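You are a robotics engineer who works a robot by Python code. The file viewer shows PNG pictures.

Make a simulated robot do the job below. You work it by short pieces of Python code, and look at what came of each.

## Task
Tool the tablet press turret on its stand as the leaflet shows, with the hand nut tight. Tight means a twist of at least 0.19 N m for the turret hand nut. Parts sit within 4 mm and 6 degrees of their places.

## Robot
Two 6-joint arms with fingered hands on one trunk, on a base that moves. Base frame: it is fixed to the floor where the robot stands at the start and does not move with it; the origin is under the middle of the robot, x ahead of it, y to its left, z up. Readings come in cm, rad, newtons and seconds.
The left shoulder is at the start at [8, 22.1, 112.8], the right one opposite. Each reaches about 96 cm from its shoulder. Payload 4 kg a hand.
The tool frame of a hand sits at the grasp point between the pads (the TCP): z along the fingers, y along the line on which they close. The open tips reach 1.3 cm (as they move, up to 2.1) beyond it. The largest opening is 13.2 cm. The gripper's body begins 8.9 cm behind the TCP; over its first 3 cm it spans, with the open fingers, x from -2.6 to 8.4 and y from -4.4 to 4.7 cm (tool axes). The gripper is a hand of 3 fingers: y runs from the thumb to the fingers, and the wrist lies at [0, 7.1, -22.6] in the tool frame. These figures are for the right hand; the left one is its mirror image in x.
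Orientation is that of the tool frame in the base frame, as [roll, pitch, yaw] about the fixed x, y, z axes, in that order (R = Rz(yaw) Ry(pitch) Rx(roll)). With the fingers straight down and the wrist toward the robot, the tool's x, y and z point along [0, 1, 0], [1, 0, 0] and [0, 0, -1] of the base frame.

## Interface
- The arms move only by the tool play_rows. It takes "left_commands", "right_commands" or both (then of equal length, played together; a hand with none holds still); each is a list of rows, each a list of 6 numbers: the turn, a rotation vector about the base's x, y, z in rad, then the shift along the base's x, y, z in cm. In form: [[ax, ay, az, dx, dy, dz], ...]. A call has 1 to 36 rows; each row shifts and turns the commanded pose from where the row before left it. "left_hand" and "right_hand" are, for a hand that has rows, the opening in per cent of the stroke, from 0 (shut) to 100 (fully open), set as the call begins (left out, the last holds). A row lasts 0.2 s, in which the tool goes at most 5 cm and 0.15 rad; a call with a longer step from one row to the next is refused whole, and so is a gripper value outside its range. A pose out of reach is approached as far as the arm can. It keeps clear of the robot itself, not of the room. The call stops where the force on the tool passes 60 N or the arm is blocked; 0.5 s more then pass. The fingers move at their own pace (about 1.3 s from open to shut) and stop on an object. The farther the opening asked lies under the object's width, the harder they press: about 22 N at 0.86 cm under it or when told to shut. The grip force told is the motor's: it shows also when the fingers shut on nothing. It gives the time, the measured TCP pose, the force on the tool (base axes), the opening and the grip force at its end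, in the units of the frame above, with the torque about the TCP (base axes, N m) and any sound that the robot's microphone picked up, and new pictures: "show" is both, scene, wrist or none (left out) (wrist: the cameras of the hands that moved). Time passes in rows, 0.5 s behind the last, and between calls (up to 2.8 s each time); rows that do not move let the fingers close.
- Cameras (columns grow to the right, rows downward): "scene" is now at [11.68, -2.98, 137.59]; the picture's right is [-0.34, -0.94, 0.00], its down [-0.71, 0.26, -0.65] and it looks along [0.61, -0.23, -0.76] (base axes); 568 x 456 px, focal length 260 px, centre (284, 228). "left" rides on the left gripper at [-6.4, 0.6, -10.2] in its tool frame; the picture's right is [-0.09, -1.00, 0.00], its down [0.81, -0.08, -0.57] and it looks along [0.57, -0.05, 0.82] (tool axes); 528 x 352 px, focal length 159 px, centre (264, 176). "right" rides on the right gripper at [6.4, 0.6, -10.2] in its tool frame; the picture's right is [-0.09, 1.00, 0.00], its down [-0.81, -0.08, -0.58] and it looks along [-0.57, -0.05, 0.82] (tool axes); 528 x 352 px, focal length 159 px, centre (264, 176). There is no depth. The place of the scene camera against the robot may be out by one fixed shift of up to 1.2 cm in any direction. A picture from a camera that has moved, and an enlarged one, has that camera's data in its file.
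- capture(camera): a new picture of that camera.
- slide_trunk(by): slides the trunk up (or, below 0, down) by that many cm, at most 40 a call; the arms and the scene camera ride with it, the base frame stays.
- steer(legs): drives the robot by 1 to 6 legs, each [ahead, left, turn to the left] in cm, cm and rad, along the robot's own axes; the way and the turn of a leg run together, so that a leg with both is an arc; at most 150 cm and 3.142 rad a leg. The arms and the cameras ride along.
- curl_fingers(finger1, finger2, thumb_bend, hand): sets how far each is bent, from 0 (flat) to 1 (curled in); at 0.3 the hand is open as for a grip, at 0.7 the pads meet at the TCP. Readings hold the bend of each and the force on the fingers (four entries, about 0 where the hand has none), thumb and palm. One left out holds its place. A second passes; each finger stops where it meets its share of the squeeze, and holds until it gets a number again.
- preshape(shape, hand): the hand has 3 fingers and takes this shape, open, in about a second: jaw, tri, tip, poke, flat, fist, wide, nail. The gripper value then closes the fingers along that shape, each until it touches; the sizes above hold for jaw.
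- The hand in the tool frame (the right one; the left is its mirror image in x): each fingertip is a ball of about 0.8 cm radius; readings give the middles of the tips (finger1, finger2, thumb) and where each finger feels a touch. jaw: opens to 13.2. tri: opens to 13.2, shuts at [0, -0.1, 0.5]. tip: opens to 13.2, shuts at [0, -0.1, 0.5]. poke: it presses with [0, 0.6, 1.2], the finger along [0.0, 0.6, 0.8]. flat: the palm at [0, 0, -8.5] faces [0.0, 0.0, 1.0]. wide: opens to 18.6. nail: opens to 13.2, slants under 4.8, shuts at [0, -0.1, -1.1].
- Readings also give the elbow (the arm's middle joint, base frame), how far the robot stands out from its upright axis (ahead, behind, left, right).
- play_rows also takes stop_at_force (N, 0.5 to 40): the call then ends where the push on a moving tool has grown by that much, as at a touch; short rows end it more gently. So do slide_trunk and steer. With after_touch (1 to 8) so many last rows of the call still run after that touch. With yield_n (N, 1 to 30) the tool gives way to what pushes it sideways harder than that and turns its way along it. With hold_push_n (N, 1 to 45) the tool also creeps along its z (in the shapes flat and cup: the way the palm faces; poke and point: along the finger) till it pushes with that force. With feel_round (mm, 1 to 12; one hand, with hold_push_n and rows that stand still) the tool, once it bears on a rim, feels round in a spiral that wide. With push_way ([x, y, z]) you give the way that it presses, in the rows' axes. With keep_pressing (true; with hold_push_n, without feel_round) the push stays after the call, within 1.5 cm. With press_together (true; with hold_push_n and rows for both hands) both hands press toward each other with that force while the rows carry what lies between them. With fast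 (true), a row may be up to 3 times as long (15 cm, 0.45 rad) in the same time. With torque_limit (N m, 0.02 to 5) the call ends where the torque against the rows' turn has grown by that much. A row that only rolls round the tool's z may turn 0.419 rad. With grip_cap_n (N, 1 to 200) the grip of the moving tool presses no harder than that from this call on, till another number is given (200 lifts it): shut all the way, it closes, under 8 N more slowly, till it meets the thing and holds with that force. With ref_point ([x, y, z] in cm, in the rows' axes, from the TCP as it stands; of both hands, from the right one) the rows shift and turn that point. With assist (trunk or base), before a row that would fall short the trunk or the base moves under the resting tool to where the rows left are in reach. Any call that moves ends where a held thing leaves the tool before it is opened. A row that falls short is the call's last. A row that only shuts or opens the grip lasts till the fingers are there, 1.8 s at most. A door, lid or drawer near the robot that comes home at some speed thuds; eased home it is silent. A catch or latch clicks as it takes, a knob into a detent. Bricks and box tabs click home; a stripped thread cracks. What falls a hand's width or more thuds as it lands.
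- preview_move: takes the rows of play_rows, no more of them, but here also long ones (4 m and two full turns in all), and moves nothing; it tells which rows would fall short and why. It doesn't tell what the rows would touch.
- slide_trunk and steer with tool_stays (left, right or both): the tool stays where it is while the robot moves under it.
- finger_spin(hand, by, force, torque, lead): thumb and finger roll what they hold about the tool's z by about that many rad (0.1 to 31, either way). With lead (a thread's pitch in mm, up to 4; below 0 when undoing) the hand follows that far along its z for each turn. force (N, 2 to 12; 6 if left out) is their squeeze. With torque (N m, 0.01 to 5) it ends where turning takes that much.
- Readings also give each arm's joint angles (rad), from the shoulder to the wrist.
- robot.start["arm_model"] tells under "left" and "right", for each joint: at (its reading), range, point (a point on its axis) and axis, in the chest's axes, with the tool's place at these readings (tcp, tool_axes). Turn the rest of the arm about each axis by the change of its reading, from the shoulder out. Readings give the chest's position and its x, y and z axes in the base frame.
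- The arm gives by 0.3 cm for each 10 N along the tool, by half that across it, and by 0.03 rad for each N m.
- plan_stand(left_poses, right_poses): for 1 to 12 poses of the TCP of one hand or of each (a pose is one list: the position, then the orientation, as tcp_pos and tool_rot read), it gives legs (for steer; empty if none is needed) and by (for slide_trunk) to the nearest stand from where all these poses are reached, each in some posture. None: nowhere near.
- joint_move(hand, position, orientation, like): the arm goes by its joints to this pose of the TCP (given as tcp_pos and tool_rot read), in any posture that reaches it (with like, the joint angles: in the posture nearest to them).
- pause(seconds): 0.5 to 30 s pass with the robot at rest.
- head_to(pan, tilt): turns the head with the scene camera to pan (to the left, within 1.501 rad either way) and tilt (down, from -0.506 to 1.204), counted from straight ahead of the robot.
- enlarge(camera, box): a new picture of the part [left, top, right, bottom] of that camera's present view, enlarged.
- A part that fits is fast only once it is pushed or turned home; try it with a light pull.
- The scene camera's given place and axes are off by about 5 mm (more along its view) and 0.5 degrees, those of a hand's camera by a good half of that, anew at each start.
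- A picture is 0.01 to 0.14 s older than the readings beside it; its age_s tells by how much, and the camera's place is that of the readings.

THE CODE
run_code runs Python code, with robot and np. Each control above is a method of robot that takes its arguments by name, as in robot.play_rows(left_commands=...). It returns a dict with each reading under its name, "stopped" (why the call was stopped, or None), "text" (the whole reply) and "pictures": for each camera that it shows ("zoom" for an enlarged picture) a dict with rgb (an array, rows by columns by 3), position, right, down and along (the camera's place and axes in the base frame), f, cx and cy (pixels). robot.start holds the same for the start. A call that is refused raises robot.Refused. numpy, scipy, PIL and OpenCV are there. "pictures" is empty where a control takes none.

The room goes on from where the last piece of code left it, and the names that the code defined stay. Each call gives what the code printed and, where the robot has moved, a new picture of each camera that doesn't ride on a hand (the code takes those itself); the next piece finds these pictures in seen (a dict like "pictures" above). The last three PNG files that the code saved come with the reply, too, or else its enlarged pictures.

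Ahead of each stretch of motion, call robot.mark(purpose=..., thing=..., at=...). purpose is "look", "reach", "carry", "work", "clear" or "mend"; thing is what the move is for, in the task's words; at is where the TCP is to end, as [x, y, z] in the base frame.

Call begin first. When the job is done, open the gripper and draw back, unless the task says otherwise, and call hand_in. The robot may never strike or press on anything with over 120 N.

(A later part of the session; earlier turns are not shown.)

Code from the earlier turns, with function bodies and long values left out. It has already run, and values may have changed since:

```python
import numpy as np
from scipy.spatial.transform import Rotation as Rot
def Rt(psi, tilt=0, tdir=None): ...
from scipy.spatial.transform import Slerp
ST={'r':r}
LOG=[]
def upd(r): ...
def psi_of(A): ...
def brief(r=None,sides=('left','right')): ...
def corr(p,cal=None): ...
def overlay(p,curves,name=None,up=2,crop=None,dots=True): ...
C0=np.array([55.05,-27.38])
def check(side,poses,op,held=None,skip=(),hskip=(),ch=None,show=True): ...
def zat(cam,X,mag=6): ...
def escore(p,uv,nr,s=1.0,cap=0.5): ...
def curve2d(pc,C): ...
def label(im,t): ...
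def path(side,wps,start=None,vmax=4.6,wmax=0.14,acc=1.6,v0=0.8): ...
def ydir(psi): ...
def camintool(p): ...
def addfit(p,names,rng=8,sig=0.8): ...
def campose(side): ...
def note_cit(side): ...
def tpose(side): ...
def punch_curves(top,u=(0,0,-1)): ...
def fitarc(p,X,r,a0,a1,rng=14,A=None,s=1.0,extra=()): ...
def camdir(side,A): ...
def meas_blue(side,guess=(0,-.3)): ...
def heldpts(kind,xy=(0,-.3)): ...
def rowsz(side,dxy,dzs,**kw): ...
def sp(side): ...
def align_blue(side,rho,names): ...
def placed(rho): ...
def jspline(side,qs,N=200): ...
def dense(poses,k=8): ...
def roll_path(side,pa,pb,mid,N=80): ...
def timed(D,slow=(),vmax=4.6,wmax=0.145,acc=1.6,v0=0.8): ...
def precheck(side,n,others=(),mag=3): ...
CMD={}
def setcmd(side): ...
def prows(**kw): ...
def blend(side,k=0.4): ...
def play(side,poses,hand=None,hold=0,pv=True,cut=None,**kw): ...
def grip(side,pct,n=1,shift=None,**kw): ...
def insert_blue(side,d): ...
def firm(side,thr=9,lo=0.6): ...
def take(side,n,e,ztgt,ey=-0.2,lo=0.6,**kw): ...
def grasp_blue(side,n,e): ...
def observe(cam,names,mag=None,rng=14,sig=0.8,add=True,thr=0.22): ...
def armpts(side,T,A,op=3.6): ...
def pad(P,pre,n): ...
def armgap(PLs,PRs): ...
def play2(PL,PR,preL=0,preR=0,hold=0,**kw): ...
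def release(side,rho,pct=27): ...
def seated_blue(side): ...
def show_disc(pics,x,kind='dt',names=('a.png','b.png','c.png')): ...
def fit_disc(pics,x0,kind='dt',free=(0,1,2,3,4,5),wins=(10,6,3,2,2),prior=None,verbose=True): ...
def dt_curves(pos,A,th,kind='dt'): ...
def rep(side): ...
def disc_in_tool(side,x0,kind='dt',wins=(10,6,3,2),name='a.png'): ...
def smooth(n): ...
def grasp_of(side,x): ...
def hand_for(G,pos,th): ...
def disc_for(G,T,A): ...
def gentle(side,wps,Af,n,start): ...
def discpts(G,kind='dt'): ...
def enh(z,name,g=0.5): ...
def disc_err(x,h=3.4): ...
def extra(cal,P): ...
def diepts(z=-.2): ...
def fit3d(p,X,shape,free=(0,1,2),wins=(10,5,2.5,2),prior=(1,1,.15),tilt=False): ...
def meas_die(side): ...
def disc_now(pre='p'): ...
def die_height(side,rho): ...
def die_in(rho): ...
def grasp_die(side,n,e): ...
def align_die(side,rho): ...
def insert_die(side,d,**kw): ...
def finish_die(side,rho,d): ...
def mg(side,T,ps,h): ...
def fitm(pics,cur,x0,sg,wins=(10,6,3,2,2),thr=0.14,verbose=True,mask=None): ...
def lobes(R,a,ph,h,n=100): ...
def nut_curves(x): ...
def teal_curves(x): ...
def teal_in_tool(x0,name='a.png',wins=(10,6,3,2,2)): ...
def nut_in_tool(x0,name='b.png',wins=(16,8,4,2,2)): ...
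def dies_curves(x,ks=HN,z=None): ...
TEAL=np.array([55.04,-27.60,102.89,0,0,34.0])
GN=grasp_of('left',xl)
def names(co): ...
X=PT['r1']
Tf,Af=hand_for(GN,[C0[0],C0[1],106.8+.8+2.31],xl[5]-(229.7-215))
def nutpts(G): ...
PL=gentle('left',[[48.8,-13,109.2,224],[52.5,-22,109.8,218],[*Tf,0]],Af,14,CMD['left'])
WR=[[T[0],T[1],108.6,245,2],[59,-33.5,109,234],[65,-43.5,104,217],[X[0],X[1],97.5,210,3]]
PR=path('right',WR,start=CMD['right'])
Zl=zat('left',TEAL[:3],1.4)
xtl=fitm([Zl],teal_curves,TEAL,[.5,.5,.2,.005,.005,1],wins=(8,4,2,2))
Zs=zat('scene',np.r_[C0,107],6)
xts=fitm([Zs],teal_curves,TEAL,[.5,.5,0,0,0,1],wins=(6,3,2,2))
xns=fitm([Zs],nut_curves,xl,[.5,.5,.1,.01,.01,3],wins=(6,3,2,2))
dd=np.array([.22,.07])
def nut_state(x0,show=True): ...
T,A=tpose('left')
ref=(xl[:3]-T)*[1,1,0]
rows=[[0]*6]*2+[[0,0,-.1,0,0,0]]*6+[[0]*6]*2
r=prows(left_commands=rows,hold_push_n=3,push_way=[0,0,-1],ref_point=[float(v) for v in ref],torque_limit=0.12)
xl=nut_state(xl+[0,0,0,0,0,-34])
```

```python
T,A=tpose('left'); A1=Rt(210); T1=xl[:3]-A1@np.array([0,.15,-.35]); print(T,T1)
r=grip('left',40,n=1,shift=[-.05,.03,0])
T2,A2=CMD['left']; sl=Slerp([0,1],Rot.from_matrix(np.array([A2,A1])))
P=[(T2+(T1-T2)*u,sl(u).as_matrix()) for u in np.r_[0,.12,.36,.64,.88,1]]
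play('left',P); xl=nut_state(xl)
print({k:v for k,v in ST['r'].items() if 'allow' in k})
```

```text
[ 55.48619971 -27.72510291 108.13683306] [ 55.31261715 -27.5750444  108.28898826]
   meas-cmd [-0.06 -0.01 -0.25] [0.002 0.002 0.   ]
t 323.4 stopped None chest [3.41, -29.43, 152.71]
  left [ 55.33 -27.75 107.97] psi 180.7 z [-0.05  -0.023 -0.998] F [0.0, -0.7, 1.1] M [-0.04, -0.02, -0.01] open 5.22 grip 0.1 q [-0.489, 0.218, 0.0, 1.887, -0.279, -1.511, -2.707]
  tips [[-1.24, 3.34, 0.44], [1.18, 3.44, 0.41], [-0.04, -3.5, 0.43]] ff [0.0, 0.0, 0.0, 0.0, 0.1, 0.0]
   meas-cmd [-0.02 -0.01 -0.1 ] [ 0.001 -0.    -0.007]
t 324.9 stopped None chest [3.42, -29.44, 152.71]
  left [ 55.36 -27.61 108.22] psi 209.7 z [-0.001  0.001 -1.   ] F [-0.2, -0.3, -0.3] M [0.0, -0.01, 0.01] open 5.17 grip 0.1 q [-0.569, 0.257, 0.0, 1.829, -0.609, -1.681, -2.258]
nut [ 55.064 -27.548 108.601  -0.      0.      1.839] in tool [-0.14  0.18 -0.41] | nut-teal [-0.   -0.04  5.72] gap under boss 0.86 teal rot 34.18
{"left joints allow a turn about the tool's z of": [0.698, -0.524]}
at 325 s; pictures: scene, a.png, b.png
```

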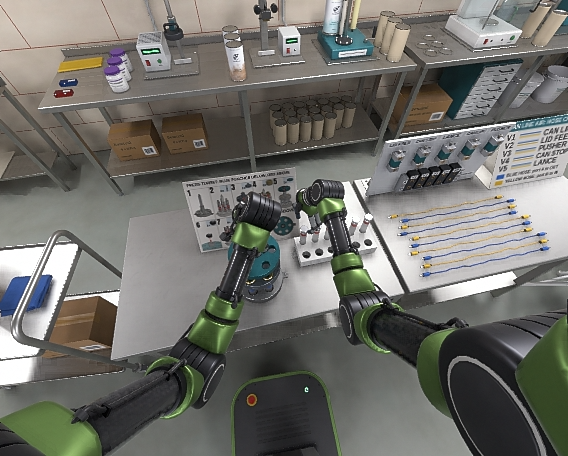

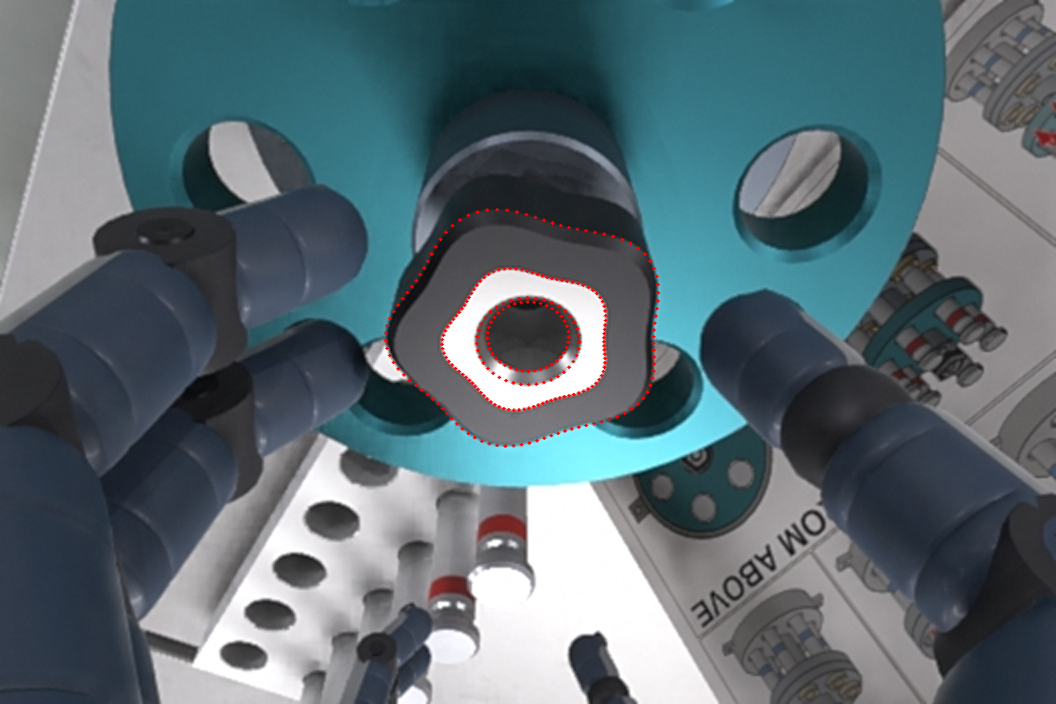

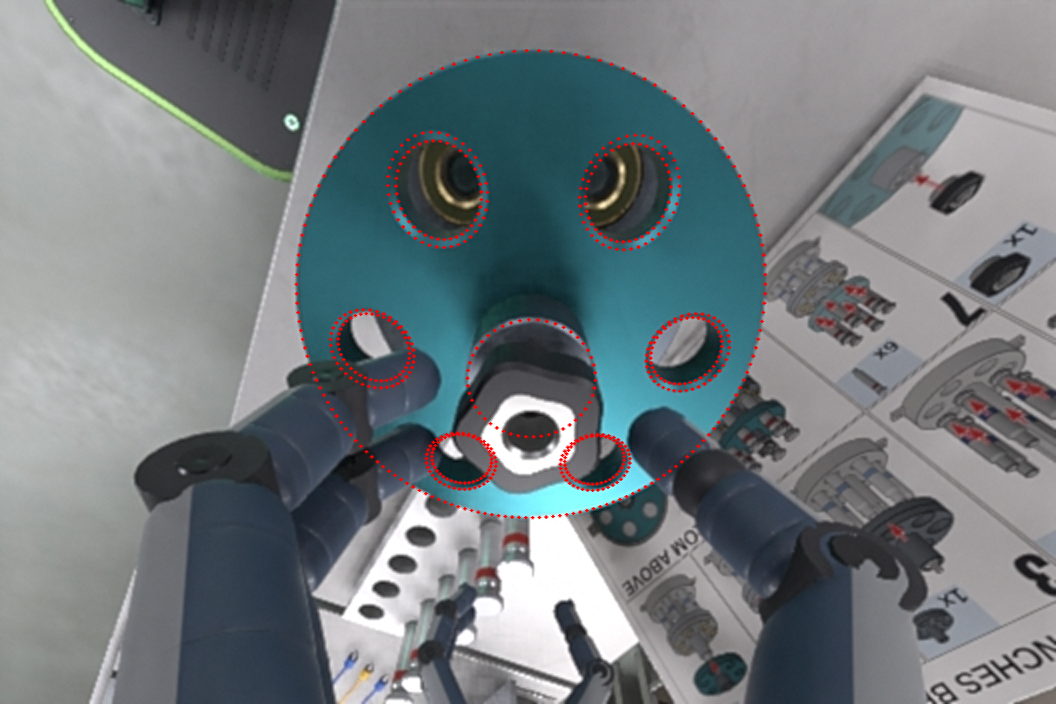

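```python
def spin(by,**kw):
    t0=ST['r']['clock']; r=upd(robot.finger_spin(hand='left',by=by,**kw)); setcmd('left'); brief(sides=['left']); rep('left')
    print('took %.1f s'%(r['clock']-t0),{k:v for k,v in r.items() if k not in BASEKEYS and k not in('text','pictures')}); print([l for l in r['text'].split('\n') if not l.startswith(('left_','right_','chest','clock'))]); return r
BASEKEYS=set(ST['r'].keys())
r=spin(6.28,force=6,torque=0.25,lead=1.75)
xl=nut_state(xl+[0,0,-.15,0,0,0])
```

```text
t 389.5 stopped None chest [3.41, -29.43, 152.71]
  left [ 55.36 -27.7  107.88] psi 190.2 z [-0.016  0.006 -1.   ] F [0.8, -0.6, -0.9] M [0.0, -0.01, -0.01] open 4.31 grip 0.1 q [-0.534, 0.218, 0.0, 1.874, -0.429, -1.541, -2.55]
   F [-0.4, -0.57, -0.12] M [0.0, -0.01, -0.01] grip 0.1 open 4.31 ff [0.0, 0.0, 0.0, 0.0, 0.0, 0.1] 
   tips [[-1.17, 3.1, 0.58], [1.18, 3.06, 0.56], [-0.06, -3.19, 0.43]] touch None bend [0.56, 0.56, 0.57]
took 64.6 s {'left_mean force': [-0.4, -0.57, -0.12], 'right_mean force': [-0.24, -0.1, 0.04], 'fingers rolled': 3.508, 'strokes': 8}
['trunk travel left (down, up): [-77.9, 6.1]', 'robot x, y, heading: [3.16, -29.43, 0.006]', 'stands out: [71.3, 29.0, 31.8, 29.4]', 'head pan, tilt: [-0.15, 0.979]', 'fingers rolled: 3.508', 'strokes: 8']
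nut [ 55.132 -27.613 108.438  -0.001   0.003   6.187] in tool [-0.13  0.22 -0.68] | nut-teal [-0.01 -0.02  5.64] gap under boss 0.78 teal rot 34.04
at 390 s; pictures: scene, a.png, b.png
```

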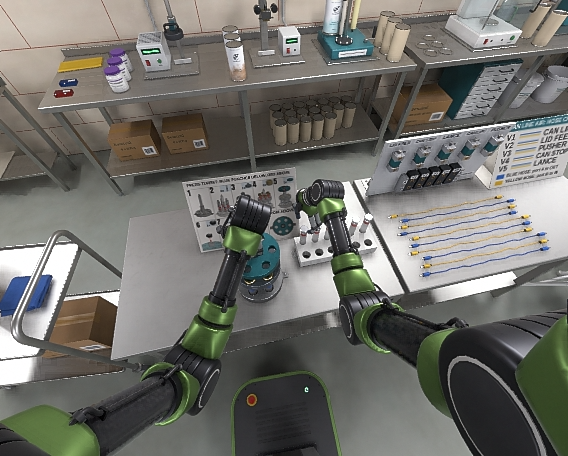

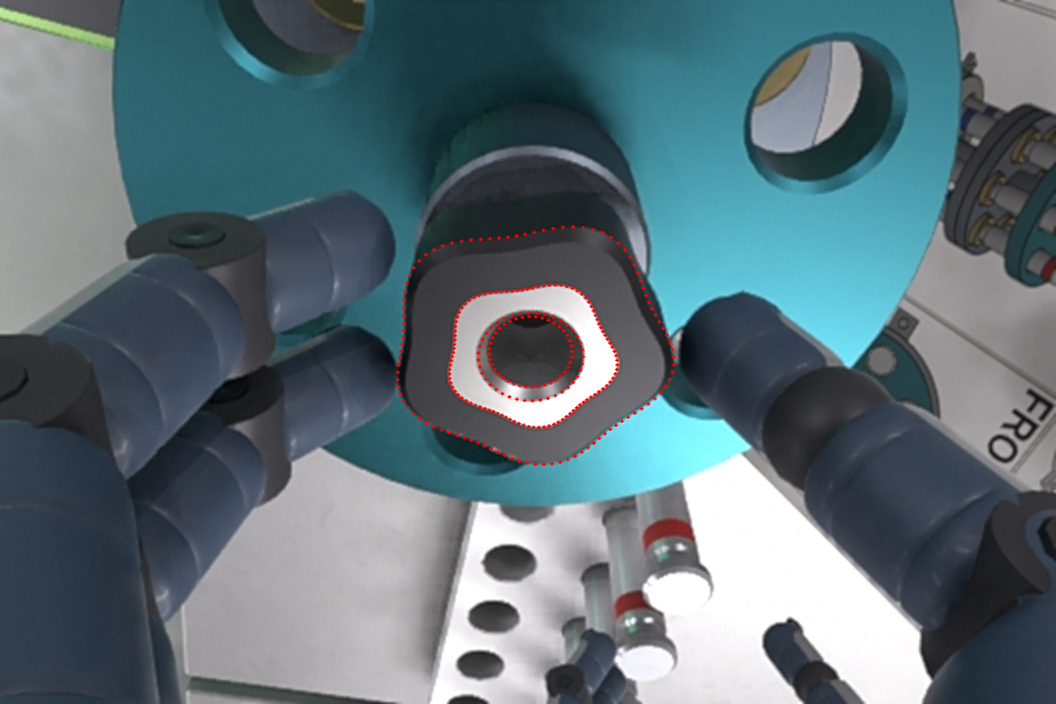

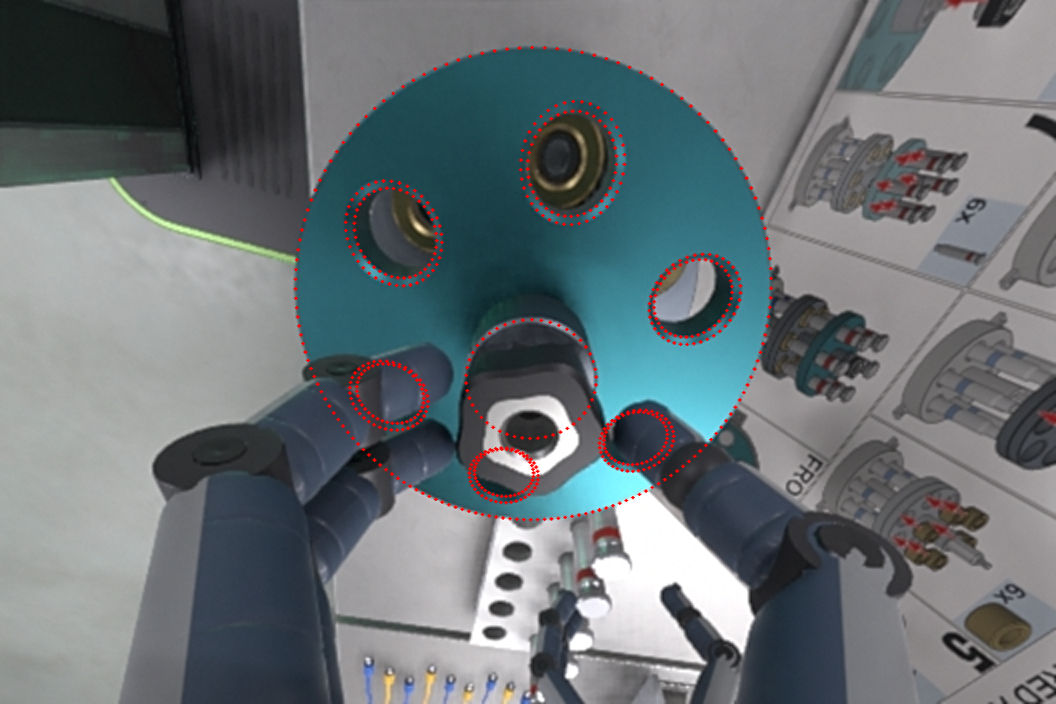

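```python
T,A=CMD['left']; Tn,An=tpose('left'); th=np.array(ST['r']['left_fingertips'][2]); A1=Rt(200)
start=xl[:3]+A1@np.array([0,-1.3,0]); T1=start+[0,0,.8+.35]-A1@th+(T-Tn)
P=path('left',[[T[0],T[1],T1[2]-.1,192,1.2],[*(T1+[0,0,.25]),200,1.2],[*T1,200,.5]],start=CMD['left']); print(len(P),T1)
play('left',P)
r=prows(left_commands=[[0,0,0,0,0,-.12]]*7,stop_at_force=2.5); brief(sides=['left']); rep('left')
xl=nut_state(xl)
T,A=tpose('left'); tp=T+A@np.array(ST['r']['left_fingertips'][2]); print('thumb - nut',(tp-xl[:3]).round(2),'in tool',(A.T@(tp-xl[:3])).round(2))
```

```text
8 [ 53.37642985 -28.31576247 110.01764481]
   meas-cmd [-0.04 -0.01  0.14] [ 0.007  0.002 -0.   ]
t 391.5 stopped None chest [3.41, -29.44, 152.71]
  left [ 53.28 -28.34 110.05] psi 200.0 z [-0.001  0.004 -1.   ] F [0.1, -0.1, 0.9] M [-0.02, -0.01, 0.0] open 4.4 grip 0.0 q [-0.593, 0.225, 0.0, 1.932, -0.552, -1.677, -2.405]
t 393.3 stopped stopped in row 6 (left hand): the force on the tool changed by as much as was asked; the commanded pose now lies on the row's line, as far along as the tool got chest [3.42, -29.43, 152.7]
  left [ 53.6  -28.47 109.8 ] psi 200.0 z [ 0.001  0.005 -1.   ] F [0.6, 0.1, 1.1] M [-0.02, -0.04, 0.02] open 4.39 grip 0.1 q [-0.593, 0.223, 0.0, 1.923, -0.552, -1.669, -2.4]
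   F [0.6, 0.1, 1.1] M [-0.02, -0.04, 0.02] grip 0.1 open 4.39 ff [0.0, 0.0, 0.1, 0.0, 0.6, 0.0] 
   tips [[-1.17, 3.1, 0.58], [1.18, 3.06, 0.56], [-0.01, -3.11, 0.38]] touch [None, None, [0.29, -3.47, 1.37]] bend [0.56, 0.56, 0.56]
nut [ 55.158 -27.762 108.536  -0.003   0.007   6.055] in tool [-0.19 -1.82  1.21] | nut-teal [ 0.01 -0.02  5.63] gap under boss 0.77 teal rot 33.97
thumb - nut [1.28 0.27 0.83] in tool [ 0.18 -1.29 -0.83]
at 393 s; pictures: scene, a.png, b.png
```

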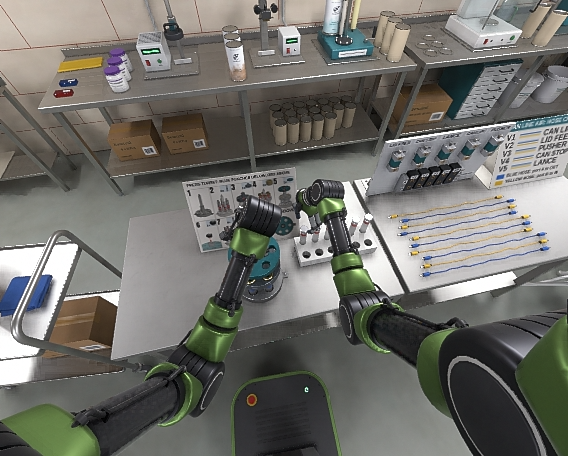

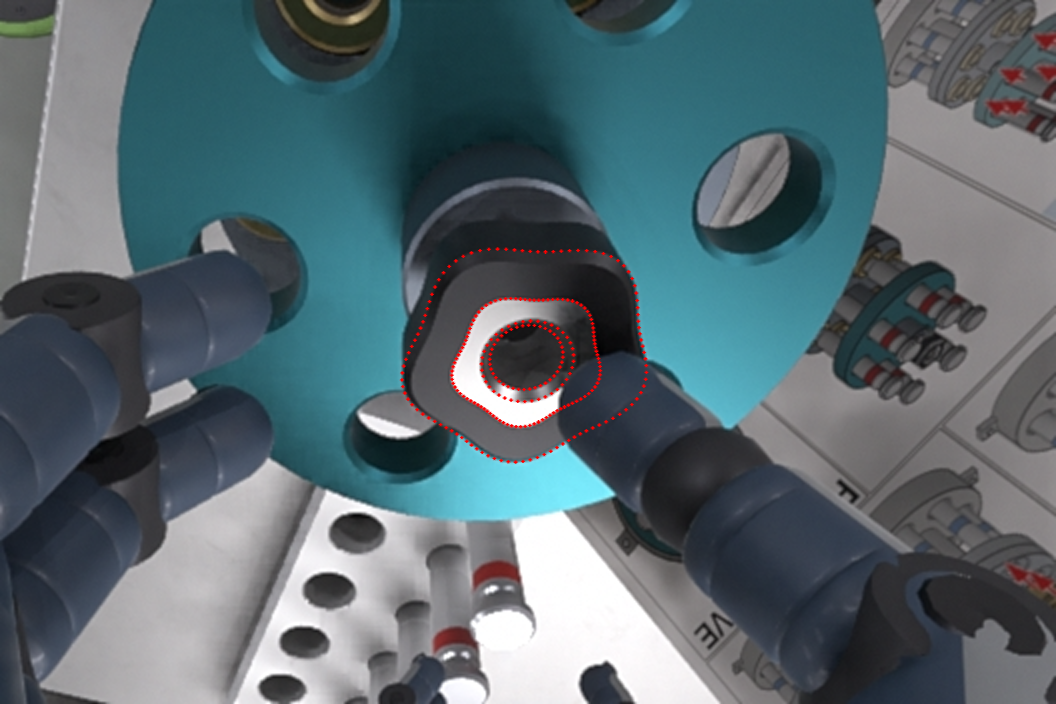

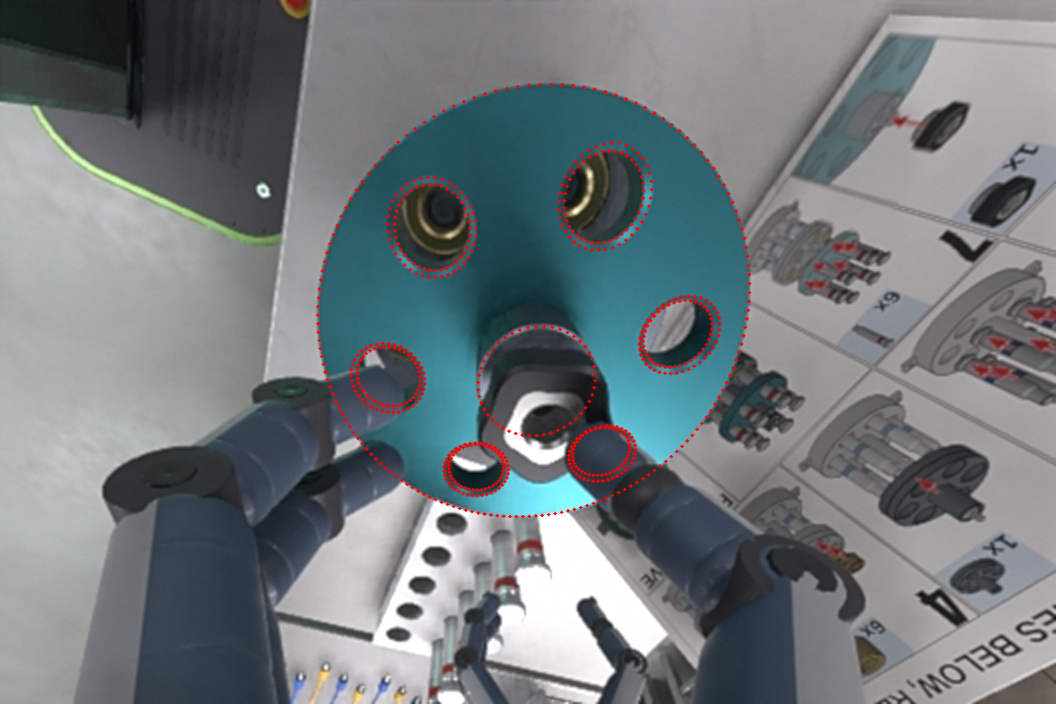

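```python
def dial(turns,per=16,R=1.3,push=6,pre=2,cpt=(0.05,-3.4,1.2)):
    T,A=tpose('left'); p=(T+A@np.array(cpt)-xl[:3])[:2]; a0=np.arctan2(p[1],p[0]); n=int(round(turns*per)); print('contact r %.2f at %.0f'%(np.hypot(*p),np.degrees(a0)))
    pts=[p]+[p+(R*p/np.hypot(*p)-p)*(k+1)/pre for k in range(pre)]+[R*np.array([np.cos(a),np.sin(a)]) for a in a0-np.linspace(0,2*np.pi*turns,n+1)[1:]]
    rows=[[0,0,0,float(d[0]),float(d[1]),0] for d in np.diff(np.array(pts),axis=0)]
    t0=ST['r']['clock']; r=prows(left_commands=rows,hold_push_n=push,push_way=[0,0,-1]); brief(sides=['left']); rep('left'); print('took %.1f'%(r['clock']-t0),r.get('sound')); return r
r=dial(1.1)
xl=nut_state(xl+[0,0,-.15,0,0,0])
```

```text
contact r 1.60 at 11
t 398.0 stopped None chest [3.37, -29.36, 152.7]
  left [ 53.09 -29.06 109.76] psi 200.2 z [ 0.011  0.005 -1.   ] F [1.0, 3.4, 7.4] M [0.15, -0.29, 0.07] open 4.65 grip 0.0 q [-0.614, 0.223, 0.0, 1.922, -0.569, -1.669, -2.381]
   F [1.0, 3.4, 7.4] M [0.15, -0.29, 0.07] grip 0.0 open 4.65 ff [0.0, 0.1, 0.1, 0.0, 7.5, 0.0] 
   tips [[-1.17, 3.1, 0.58], [1.18, 3.06, 0.56], [0.0, -3.49, 0.51]] touch [None, None, [0.14, -3.83, 1.46]] bend [0.56, 0.56, 0.55]
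took 4.7 None
nut [ 55.115 -27.654 108.554   0.001  -0.001  -0.201] in tool [-0.64 -2.34  1.24] | nut-teal [-0.   -0.01  5.62] gap under boss 0.76 teal rot 33.92
at 398 s; pictures: scene, a.png, b.png
```

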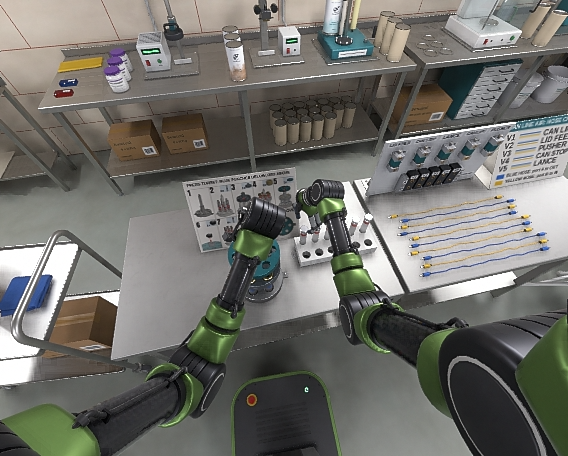

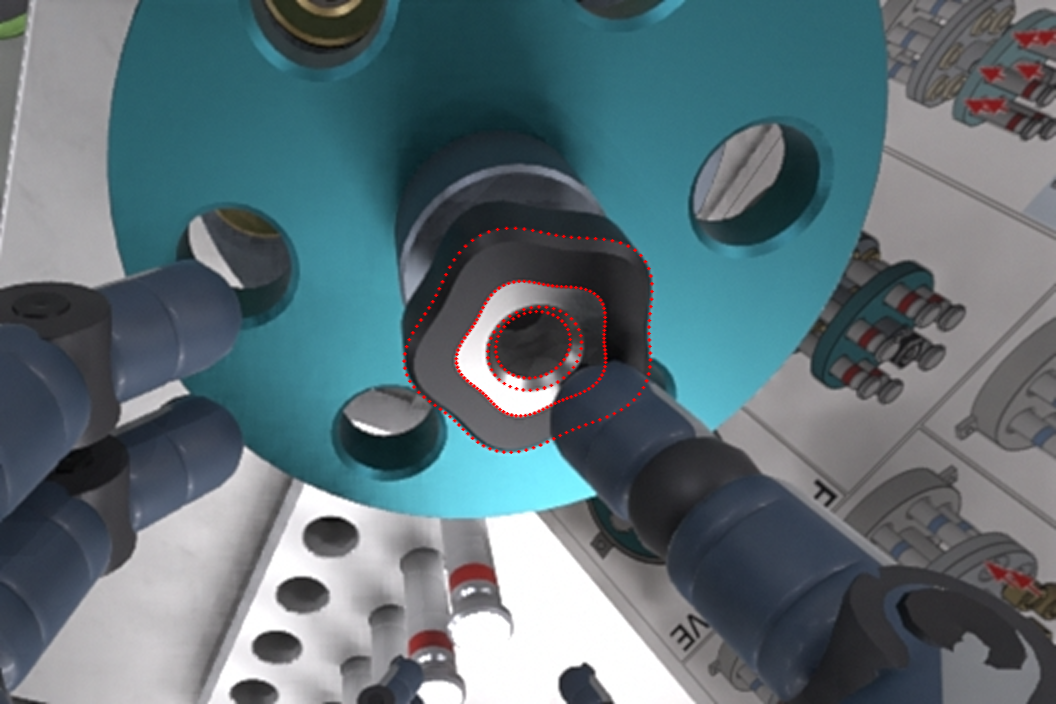

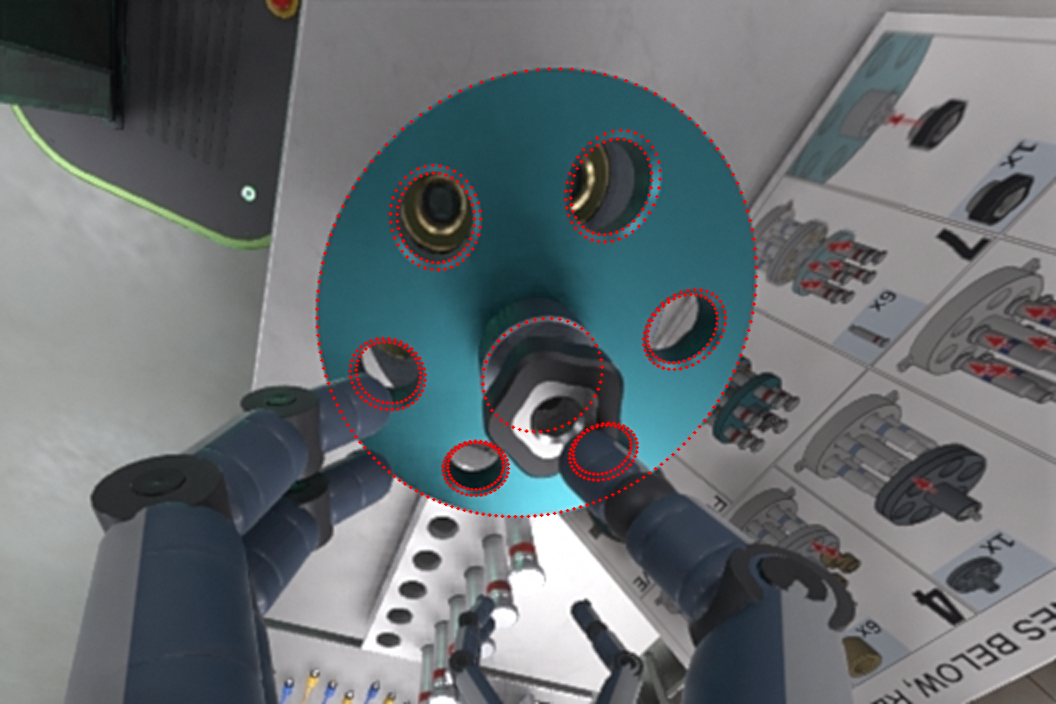

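```python
robot.mark(purpose="work", thing="hand nut", at=[51.1,-29.0,108.1])
r=prows(left_commands=[[0,0,0,0,0,.5],[0,0,0,0,0,.7]]); blend('left',.7)
T,A=CMD['left']; A1=Rt(196); TH=np.array([0,-7.45,.5]); T1=xl[:3]+A1@np.array([0,-3.3,.9])-A1@TH; print(T,T1)
P=path('left',[[*(T*.4+T1*.6)[:2],T[2]-.1,198,.6],[T1[0],T1[1],T1[2]+1.4,196,1],[*T1,196,.9]],start=CMD['left']); print(len(P)); check('left',P,13.2)
play('left',P,hand=100); xl=nut_state(xl); rep('left')
T,A=tpose('left'); tp=T+A@np.array(ST['r']['left_fingertips'][2]); print('thumb - nut',(tp-xl[:3]).round(2),'in tool',(A.T@(tp-xl[:3])).round(2))
```

```text
meas-cmd [ 0.06 -0.17 -0.2 ] [-0.007  0.013  0.001]
[ 53.16291618 -29.18202957 110.82372954] [ 51.12542614 -28.79769617 108.15365645]
7
left n 7 margin 0.31@0 jump 0.02 [('tealhub', 1.69, 6), ('thread', 2.09, 6), ('hex', 2.26, 6), ('teal', 3.9, 6), ('leaf', 19.49, 0), ('stand', 22.8, 6)]
   meas-cmd [ 0.02 -0.07 -0.12] [0.001 0.004 0.002]
t 401.1 stopped None chest [3.41, -29.47, 152.76]
  left [ 51.15 -28.79 107.99] psi 196.1 z [-0.004  0.003 -1.   ] F [-0.4, -0.7, -0.2] M [0.0, -0.02, -0.01] open 13.13 grip 0.1 q [-0.625, 0.155, 0.0, 1.962, -0.529, -1.628, -2.409]
nut [ 55.172 -27.566 108.562   0.002   0.003  -3.151] in tool [-0.13 -4.23 -0.54] | nut-teal [-0.02 -0.02  5.65] gap under boss 0.79 teal rot 34.03
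   F [-0.4, -0.7, -0.2] M [0.0, -0.02, -0.01] grip 0.1 open 13.13 ff [0.1, 0.0, 0.0, 0.1, 0.2, 0.0] 
   tips [[-1.25, 7.39, 0.6], [1.24, 7.37, 0.56], [-0.03, -7.47, 0.47]] touch None bend [0.29, 0.3, 0.3]
thumb - nut [ 3.14  0.8  -1.02] in tool [ 0.1  -3.24  1.01]
at 401 s; pictures: scene, a.png, b.png
```

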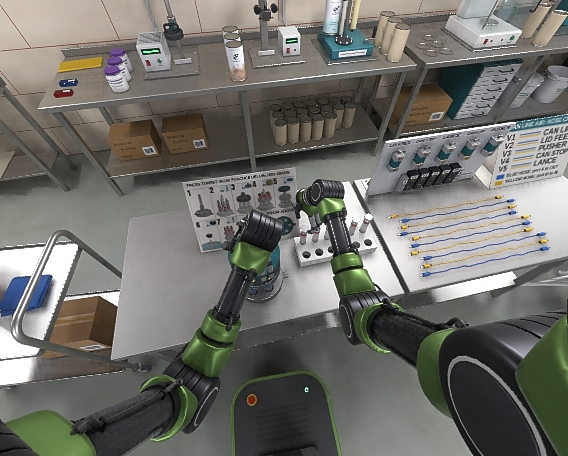

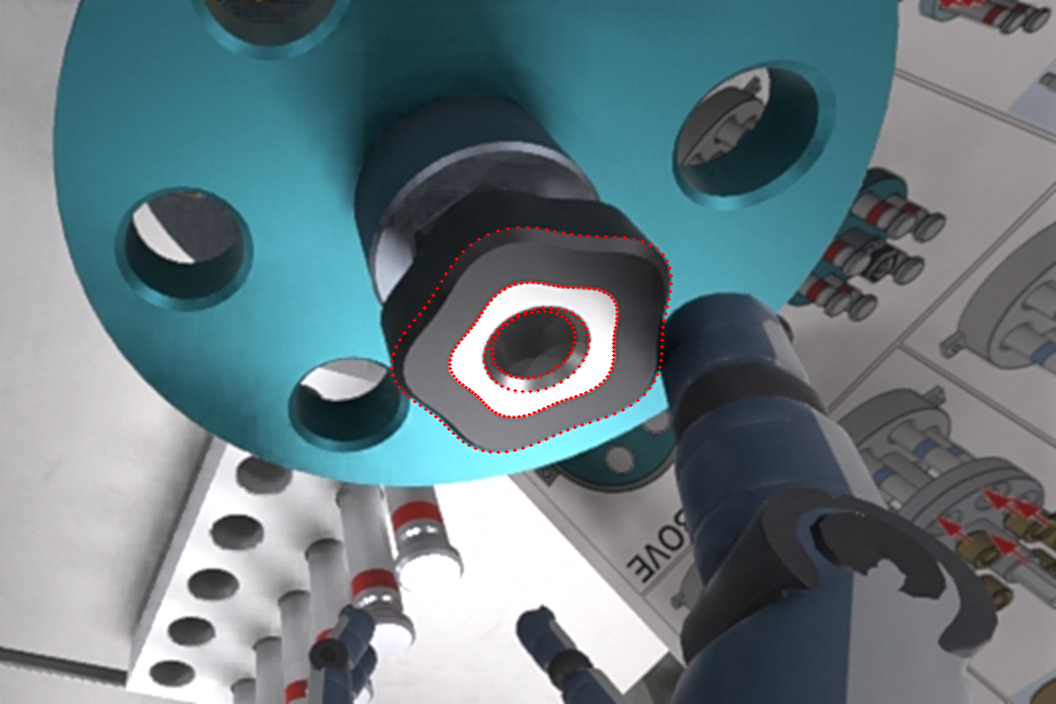

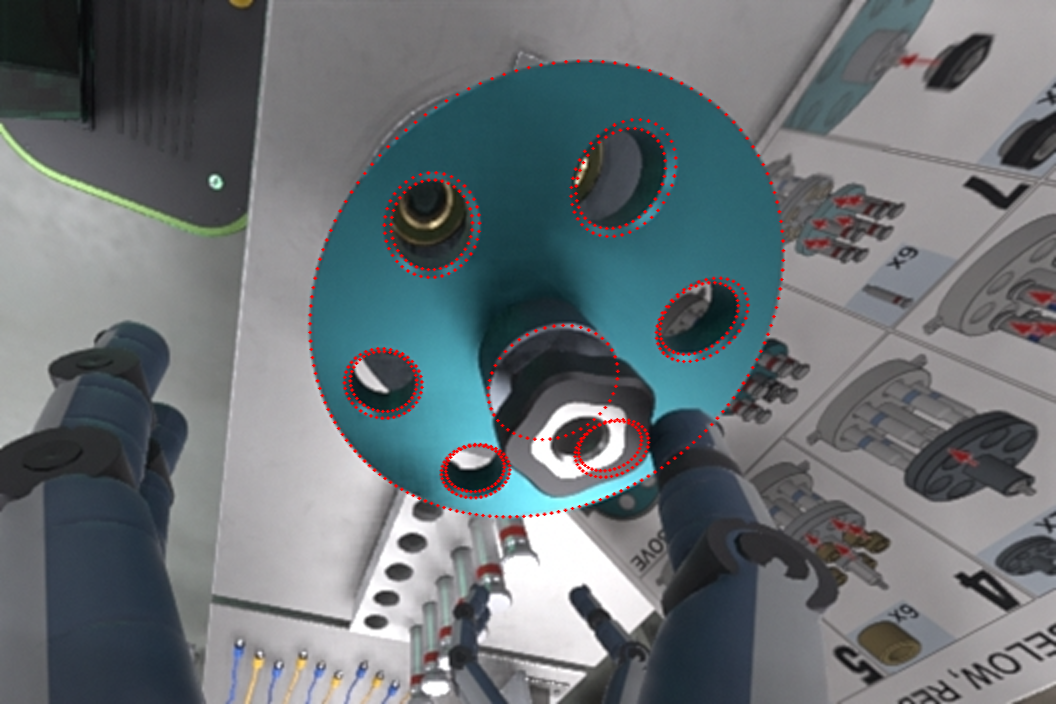

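```python
T,A=tpose('left'); ORB=dict(p=(A.T@(tp-xl[:3]))[:2].copy(),A=Rt(psi_of(A)),a=-np.pi/2,rx=2.62,ry=2.42)
def orbit(turns,per=24,dzturn=0.22,lead_in=0,**kw):
    # angles in the tool's x-y plane: tool z points down, so a growing angle is clockwise from above
    n=int(round(turns*per)); aa=ORB['a']+np.linspace(0,2*np.pi*turns,n+1); E=np.c_[ORB['rx']*np.cos(aa),ORB['ry']*np.sin(aa)]
    pts=[ORB['p']+(E[0]-ORB['p'])*k/lead_in for k in range(lead_in)]+list(E) if lead_in else [ORB['p']]+list(E[1:])
    D=np.diff(np.array(pts),axis=0); rows=[[0,0,0,*map(float,ORB['A']@np.array([d[0],d[1],dzturn/per]))] for d in D]
    t0=ST['r']['clock']
    for i in range(0,len(rows),36):
        r=prows(left_commands=rows[i:i+36],**kw)
        if r['stopped']: break
    ORB['p']=E[-1]; ORB['a']=aa[-1]; brief(sides=['left']); rep('left'); print('took %.1f'%(r['clock']-t0),r.get('sound'),'F in tool',(ORB['A'].T@np.array(r['left_wrist_force'])).round(1)); return r
def thumb_rel():
    T,A=tpose('left'); tp=T+A@np.array(ST['r']['left_fingertips'][2]); print('thumb - nut in tool',(A.T@(tp-xl[:3])).round(2),'commanded',ORB['p'].round(2))
r=orbit(.25,lead_in=2,stop_at_force=15)
xl=nut_state(xl); thumb_rel()
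```

```text
meas-cmd [-0.1  -0.09 -0.17] [ 0.002  0.003 -0.007]
t 403.7 stopped None chest [3.49, -29.55, 152.63]
  left [ 48.66 -32.33 107.84] psi 195.6 z [-0.003  0.    -1.   ] F [1.0, -3.0, -1.0] M [0.01, 0.04, -0.21] open 13.15 grip 0.0 q [-0.726, 0.15, 0.0, 1.962, -0.571, -1.665, -2.339]
   F [1.0, -3.0, -1.0] M [0.01, 0.04, -0.21] grip 0.0 open 13.15 ff [0.1, 0.0, 0.0, 0.0, 3.1, 0.0] 
   tips [[-1.25, 7.39, 0.6], [1.24, 7.37, 0.56], [0.06, -6.9, 0.57]] touch [None, None, [-0.82, -7.11, 0.28]] bend [0.29, 0.3, 0.3]
took 2.6 None F in tool [ 3.2 -0.1  1. ]
nut [ 55.195 -27.599 108.526   0.001   0.007 -11.915] in tool [-2.7  -7.58 -0.68] | nut-teal [ 0.   -0.03  5.59] gap under boss 0.73 teal rot 34.02
thumb - nut in tool [2.76 0.68 1.25] commanded [2.62 0.  ]
at 404 s; pictures: scene, a.png, b.png
```

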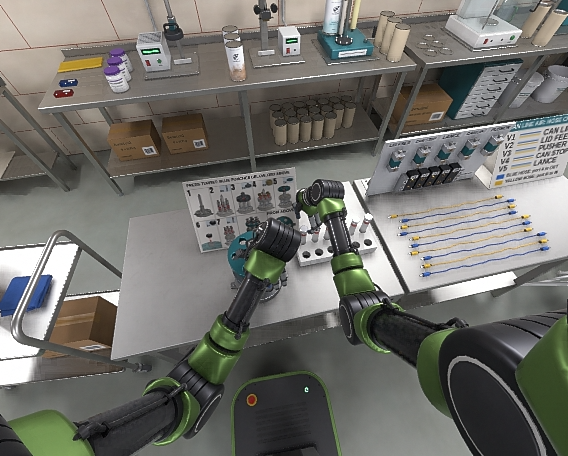

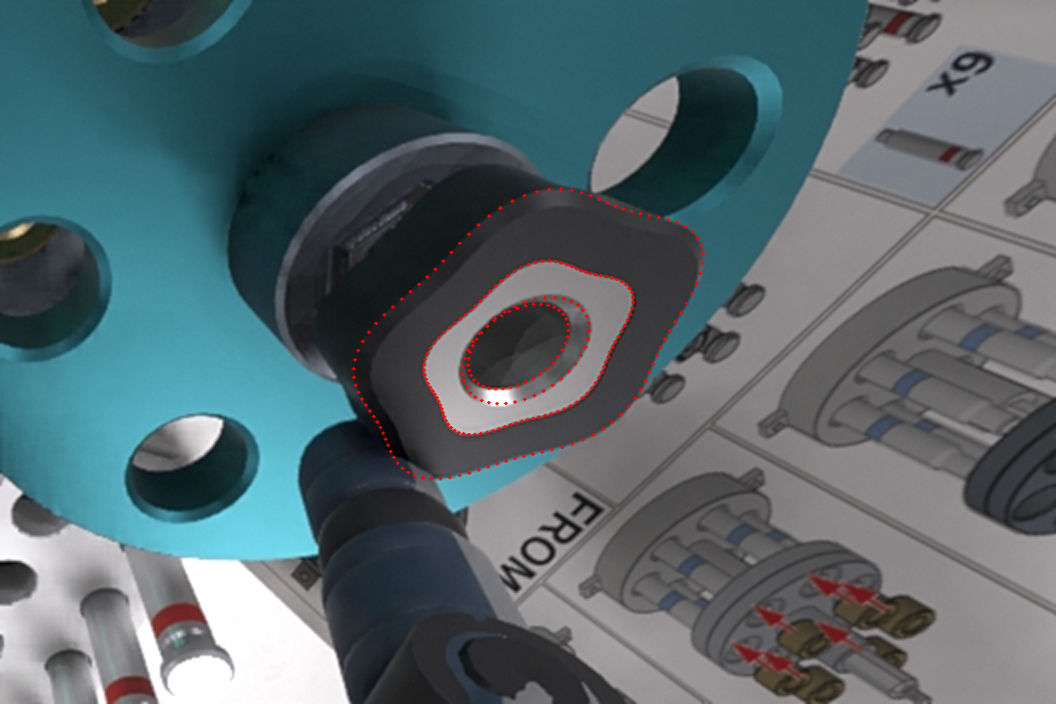

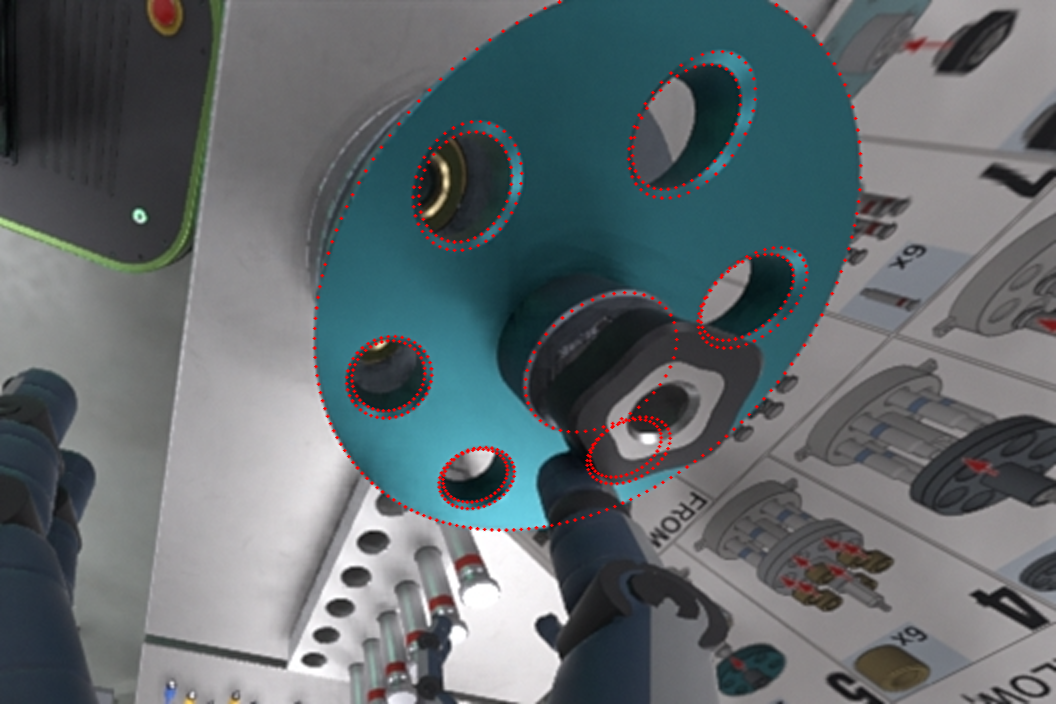

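```python
ORB.update(rx=2.55,ry=2.3)
r=orbit(.25,stop_at_force=15)
xl=nut_state(xl); thumb_rel()
```

```text
meas-cmd [-0.17 -0.23 -0.17] [-0.003 -0.002 -0.01 ]
t 405.9 stopped None chest [3.22, -29.52, 152.7]
  left [ 45.44 -30.36 107.86] psi 195.5 z [-0.    -0.001 -1.   ] F [-5.6, -3.5, -0.2] M [-0.02, 0.04, -0.14] open 13.21 grip 0.1 q [-0.74, 0.065, 0.0, 2.066, -0.574, -1.684, -2.337]
   F [-5.6, -3.5, -0.2] M [-0.02, 0.04, -0.14] grip 0.1 open 13.21 ff [0.1, 0.1, 0.0, 0.0, 6.2, 0.0] 
   tips [[-1.25, 7.39, 0.6], [1.24, 7.37, 0.56], [0.06, -7.23, 0.63]] touch [None, None, [-0.28, -8.06, 0.84]] bend [0.29, 0.3, 0.28]
took 2.2 None F in tool [1.8 6.4 0.2]
nut [ 55.223 -27.669 108.445  -0.003   0.006 -21.078] in tool [ -0.16 -10.01  -0.64] | nut-teal [-0.03 -0.02  5.56] gap under boss 0.70 teal rot 33.92
thumb - nut in tool [0.22 2.78 1.27] commanded [0.  2.3]
at 406 s; pictures: scene, a.png, b.png
```

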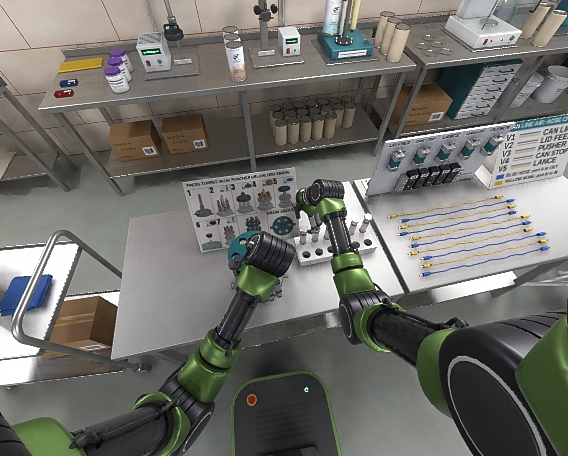

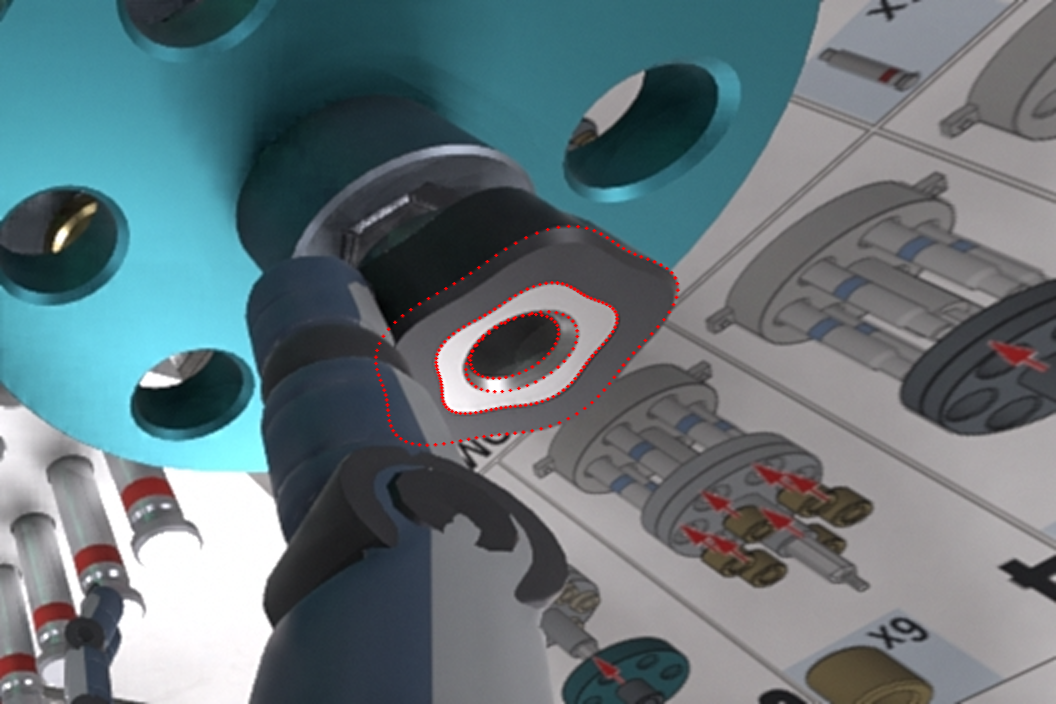

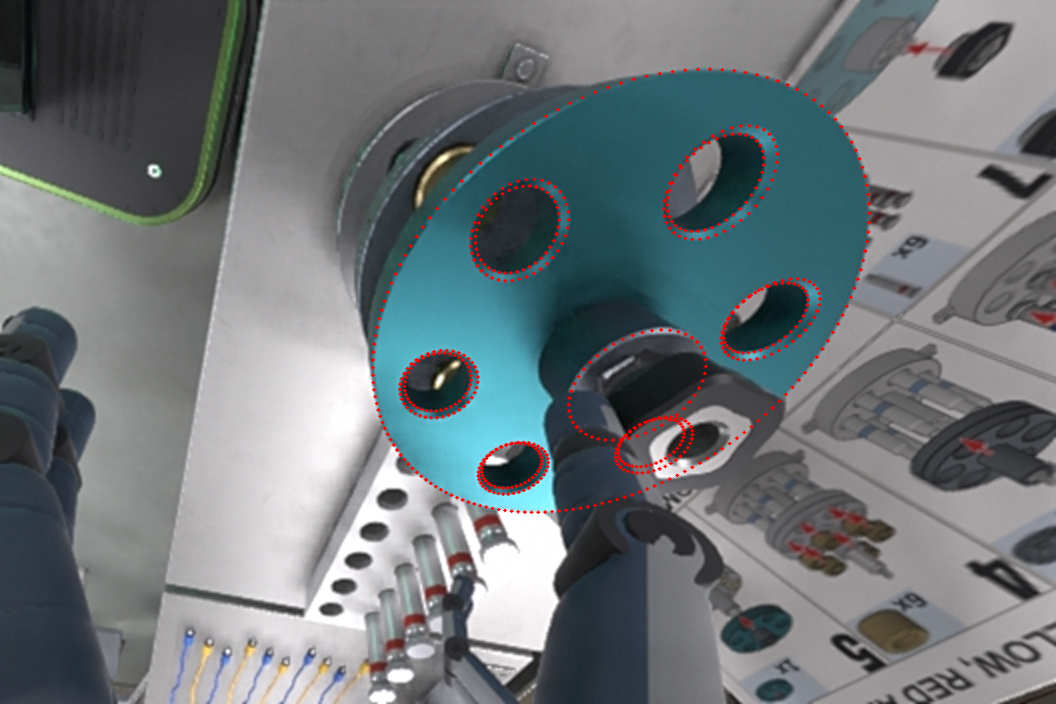

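```python
r=orbit(1.5,per=24,dzturn=0.0)
xl=nut_state(xl+[0,0,-.2,0,0,0]); thumb_rel()
```

```text
meas-cmd [-0.04  0.2  -0.05] [ 0.002 -0.006  0.007]
t 413.7 stopped None chest [3.55, -29.34, 152.7]
  left [ 50.29 -28.76 107.87] psi 196.4 z [ 0.007  0.002 -1.   ] F [3.9, 5.3, -0.2] M [0.01, -0.09, 0.24] open 13.2 grip 0.1 q [-0.639, 0.133, 0.0, 1.986, -0.541, -1.63, -2.393]
   F [3.9, 5.3, -0.2] M [0.01, -0.09, 0.24] grip 0.1 open 13.2 ff [0.0, 0.1, 0.0, 0.0, 5.8, 0.0] 
   tips [[-1.25, 7.39, 0.6], [1.24, 7.37, 0.56], [-0.02, -7.81, 0.3]] touch [None, None, [-0.01, -6.91, -0.06]] bend [0.29, 0.3, 0.29]
took 7.8 None F in tool [-4.  -5.2  0.2]
nut [ 54.944 -27.592 108.235   0.004   0.002 -17.509] in tool [ 0.21 -4.93 -0.28] | nut-teal [-0.01 -0.04  5.31] gap under boss 0.45 teal rot 34.14
thumb - nut in tool [-0.23 -2.88  0.58] commanded [-0.  -2.3]
at 414 s; pictures: scene, a.png, b.png
```

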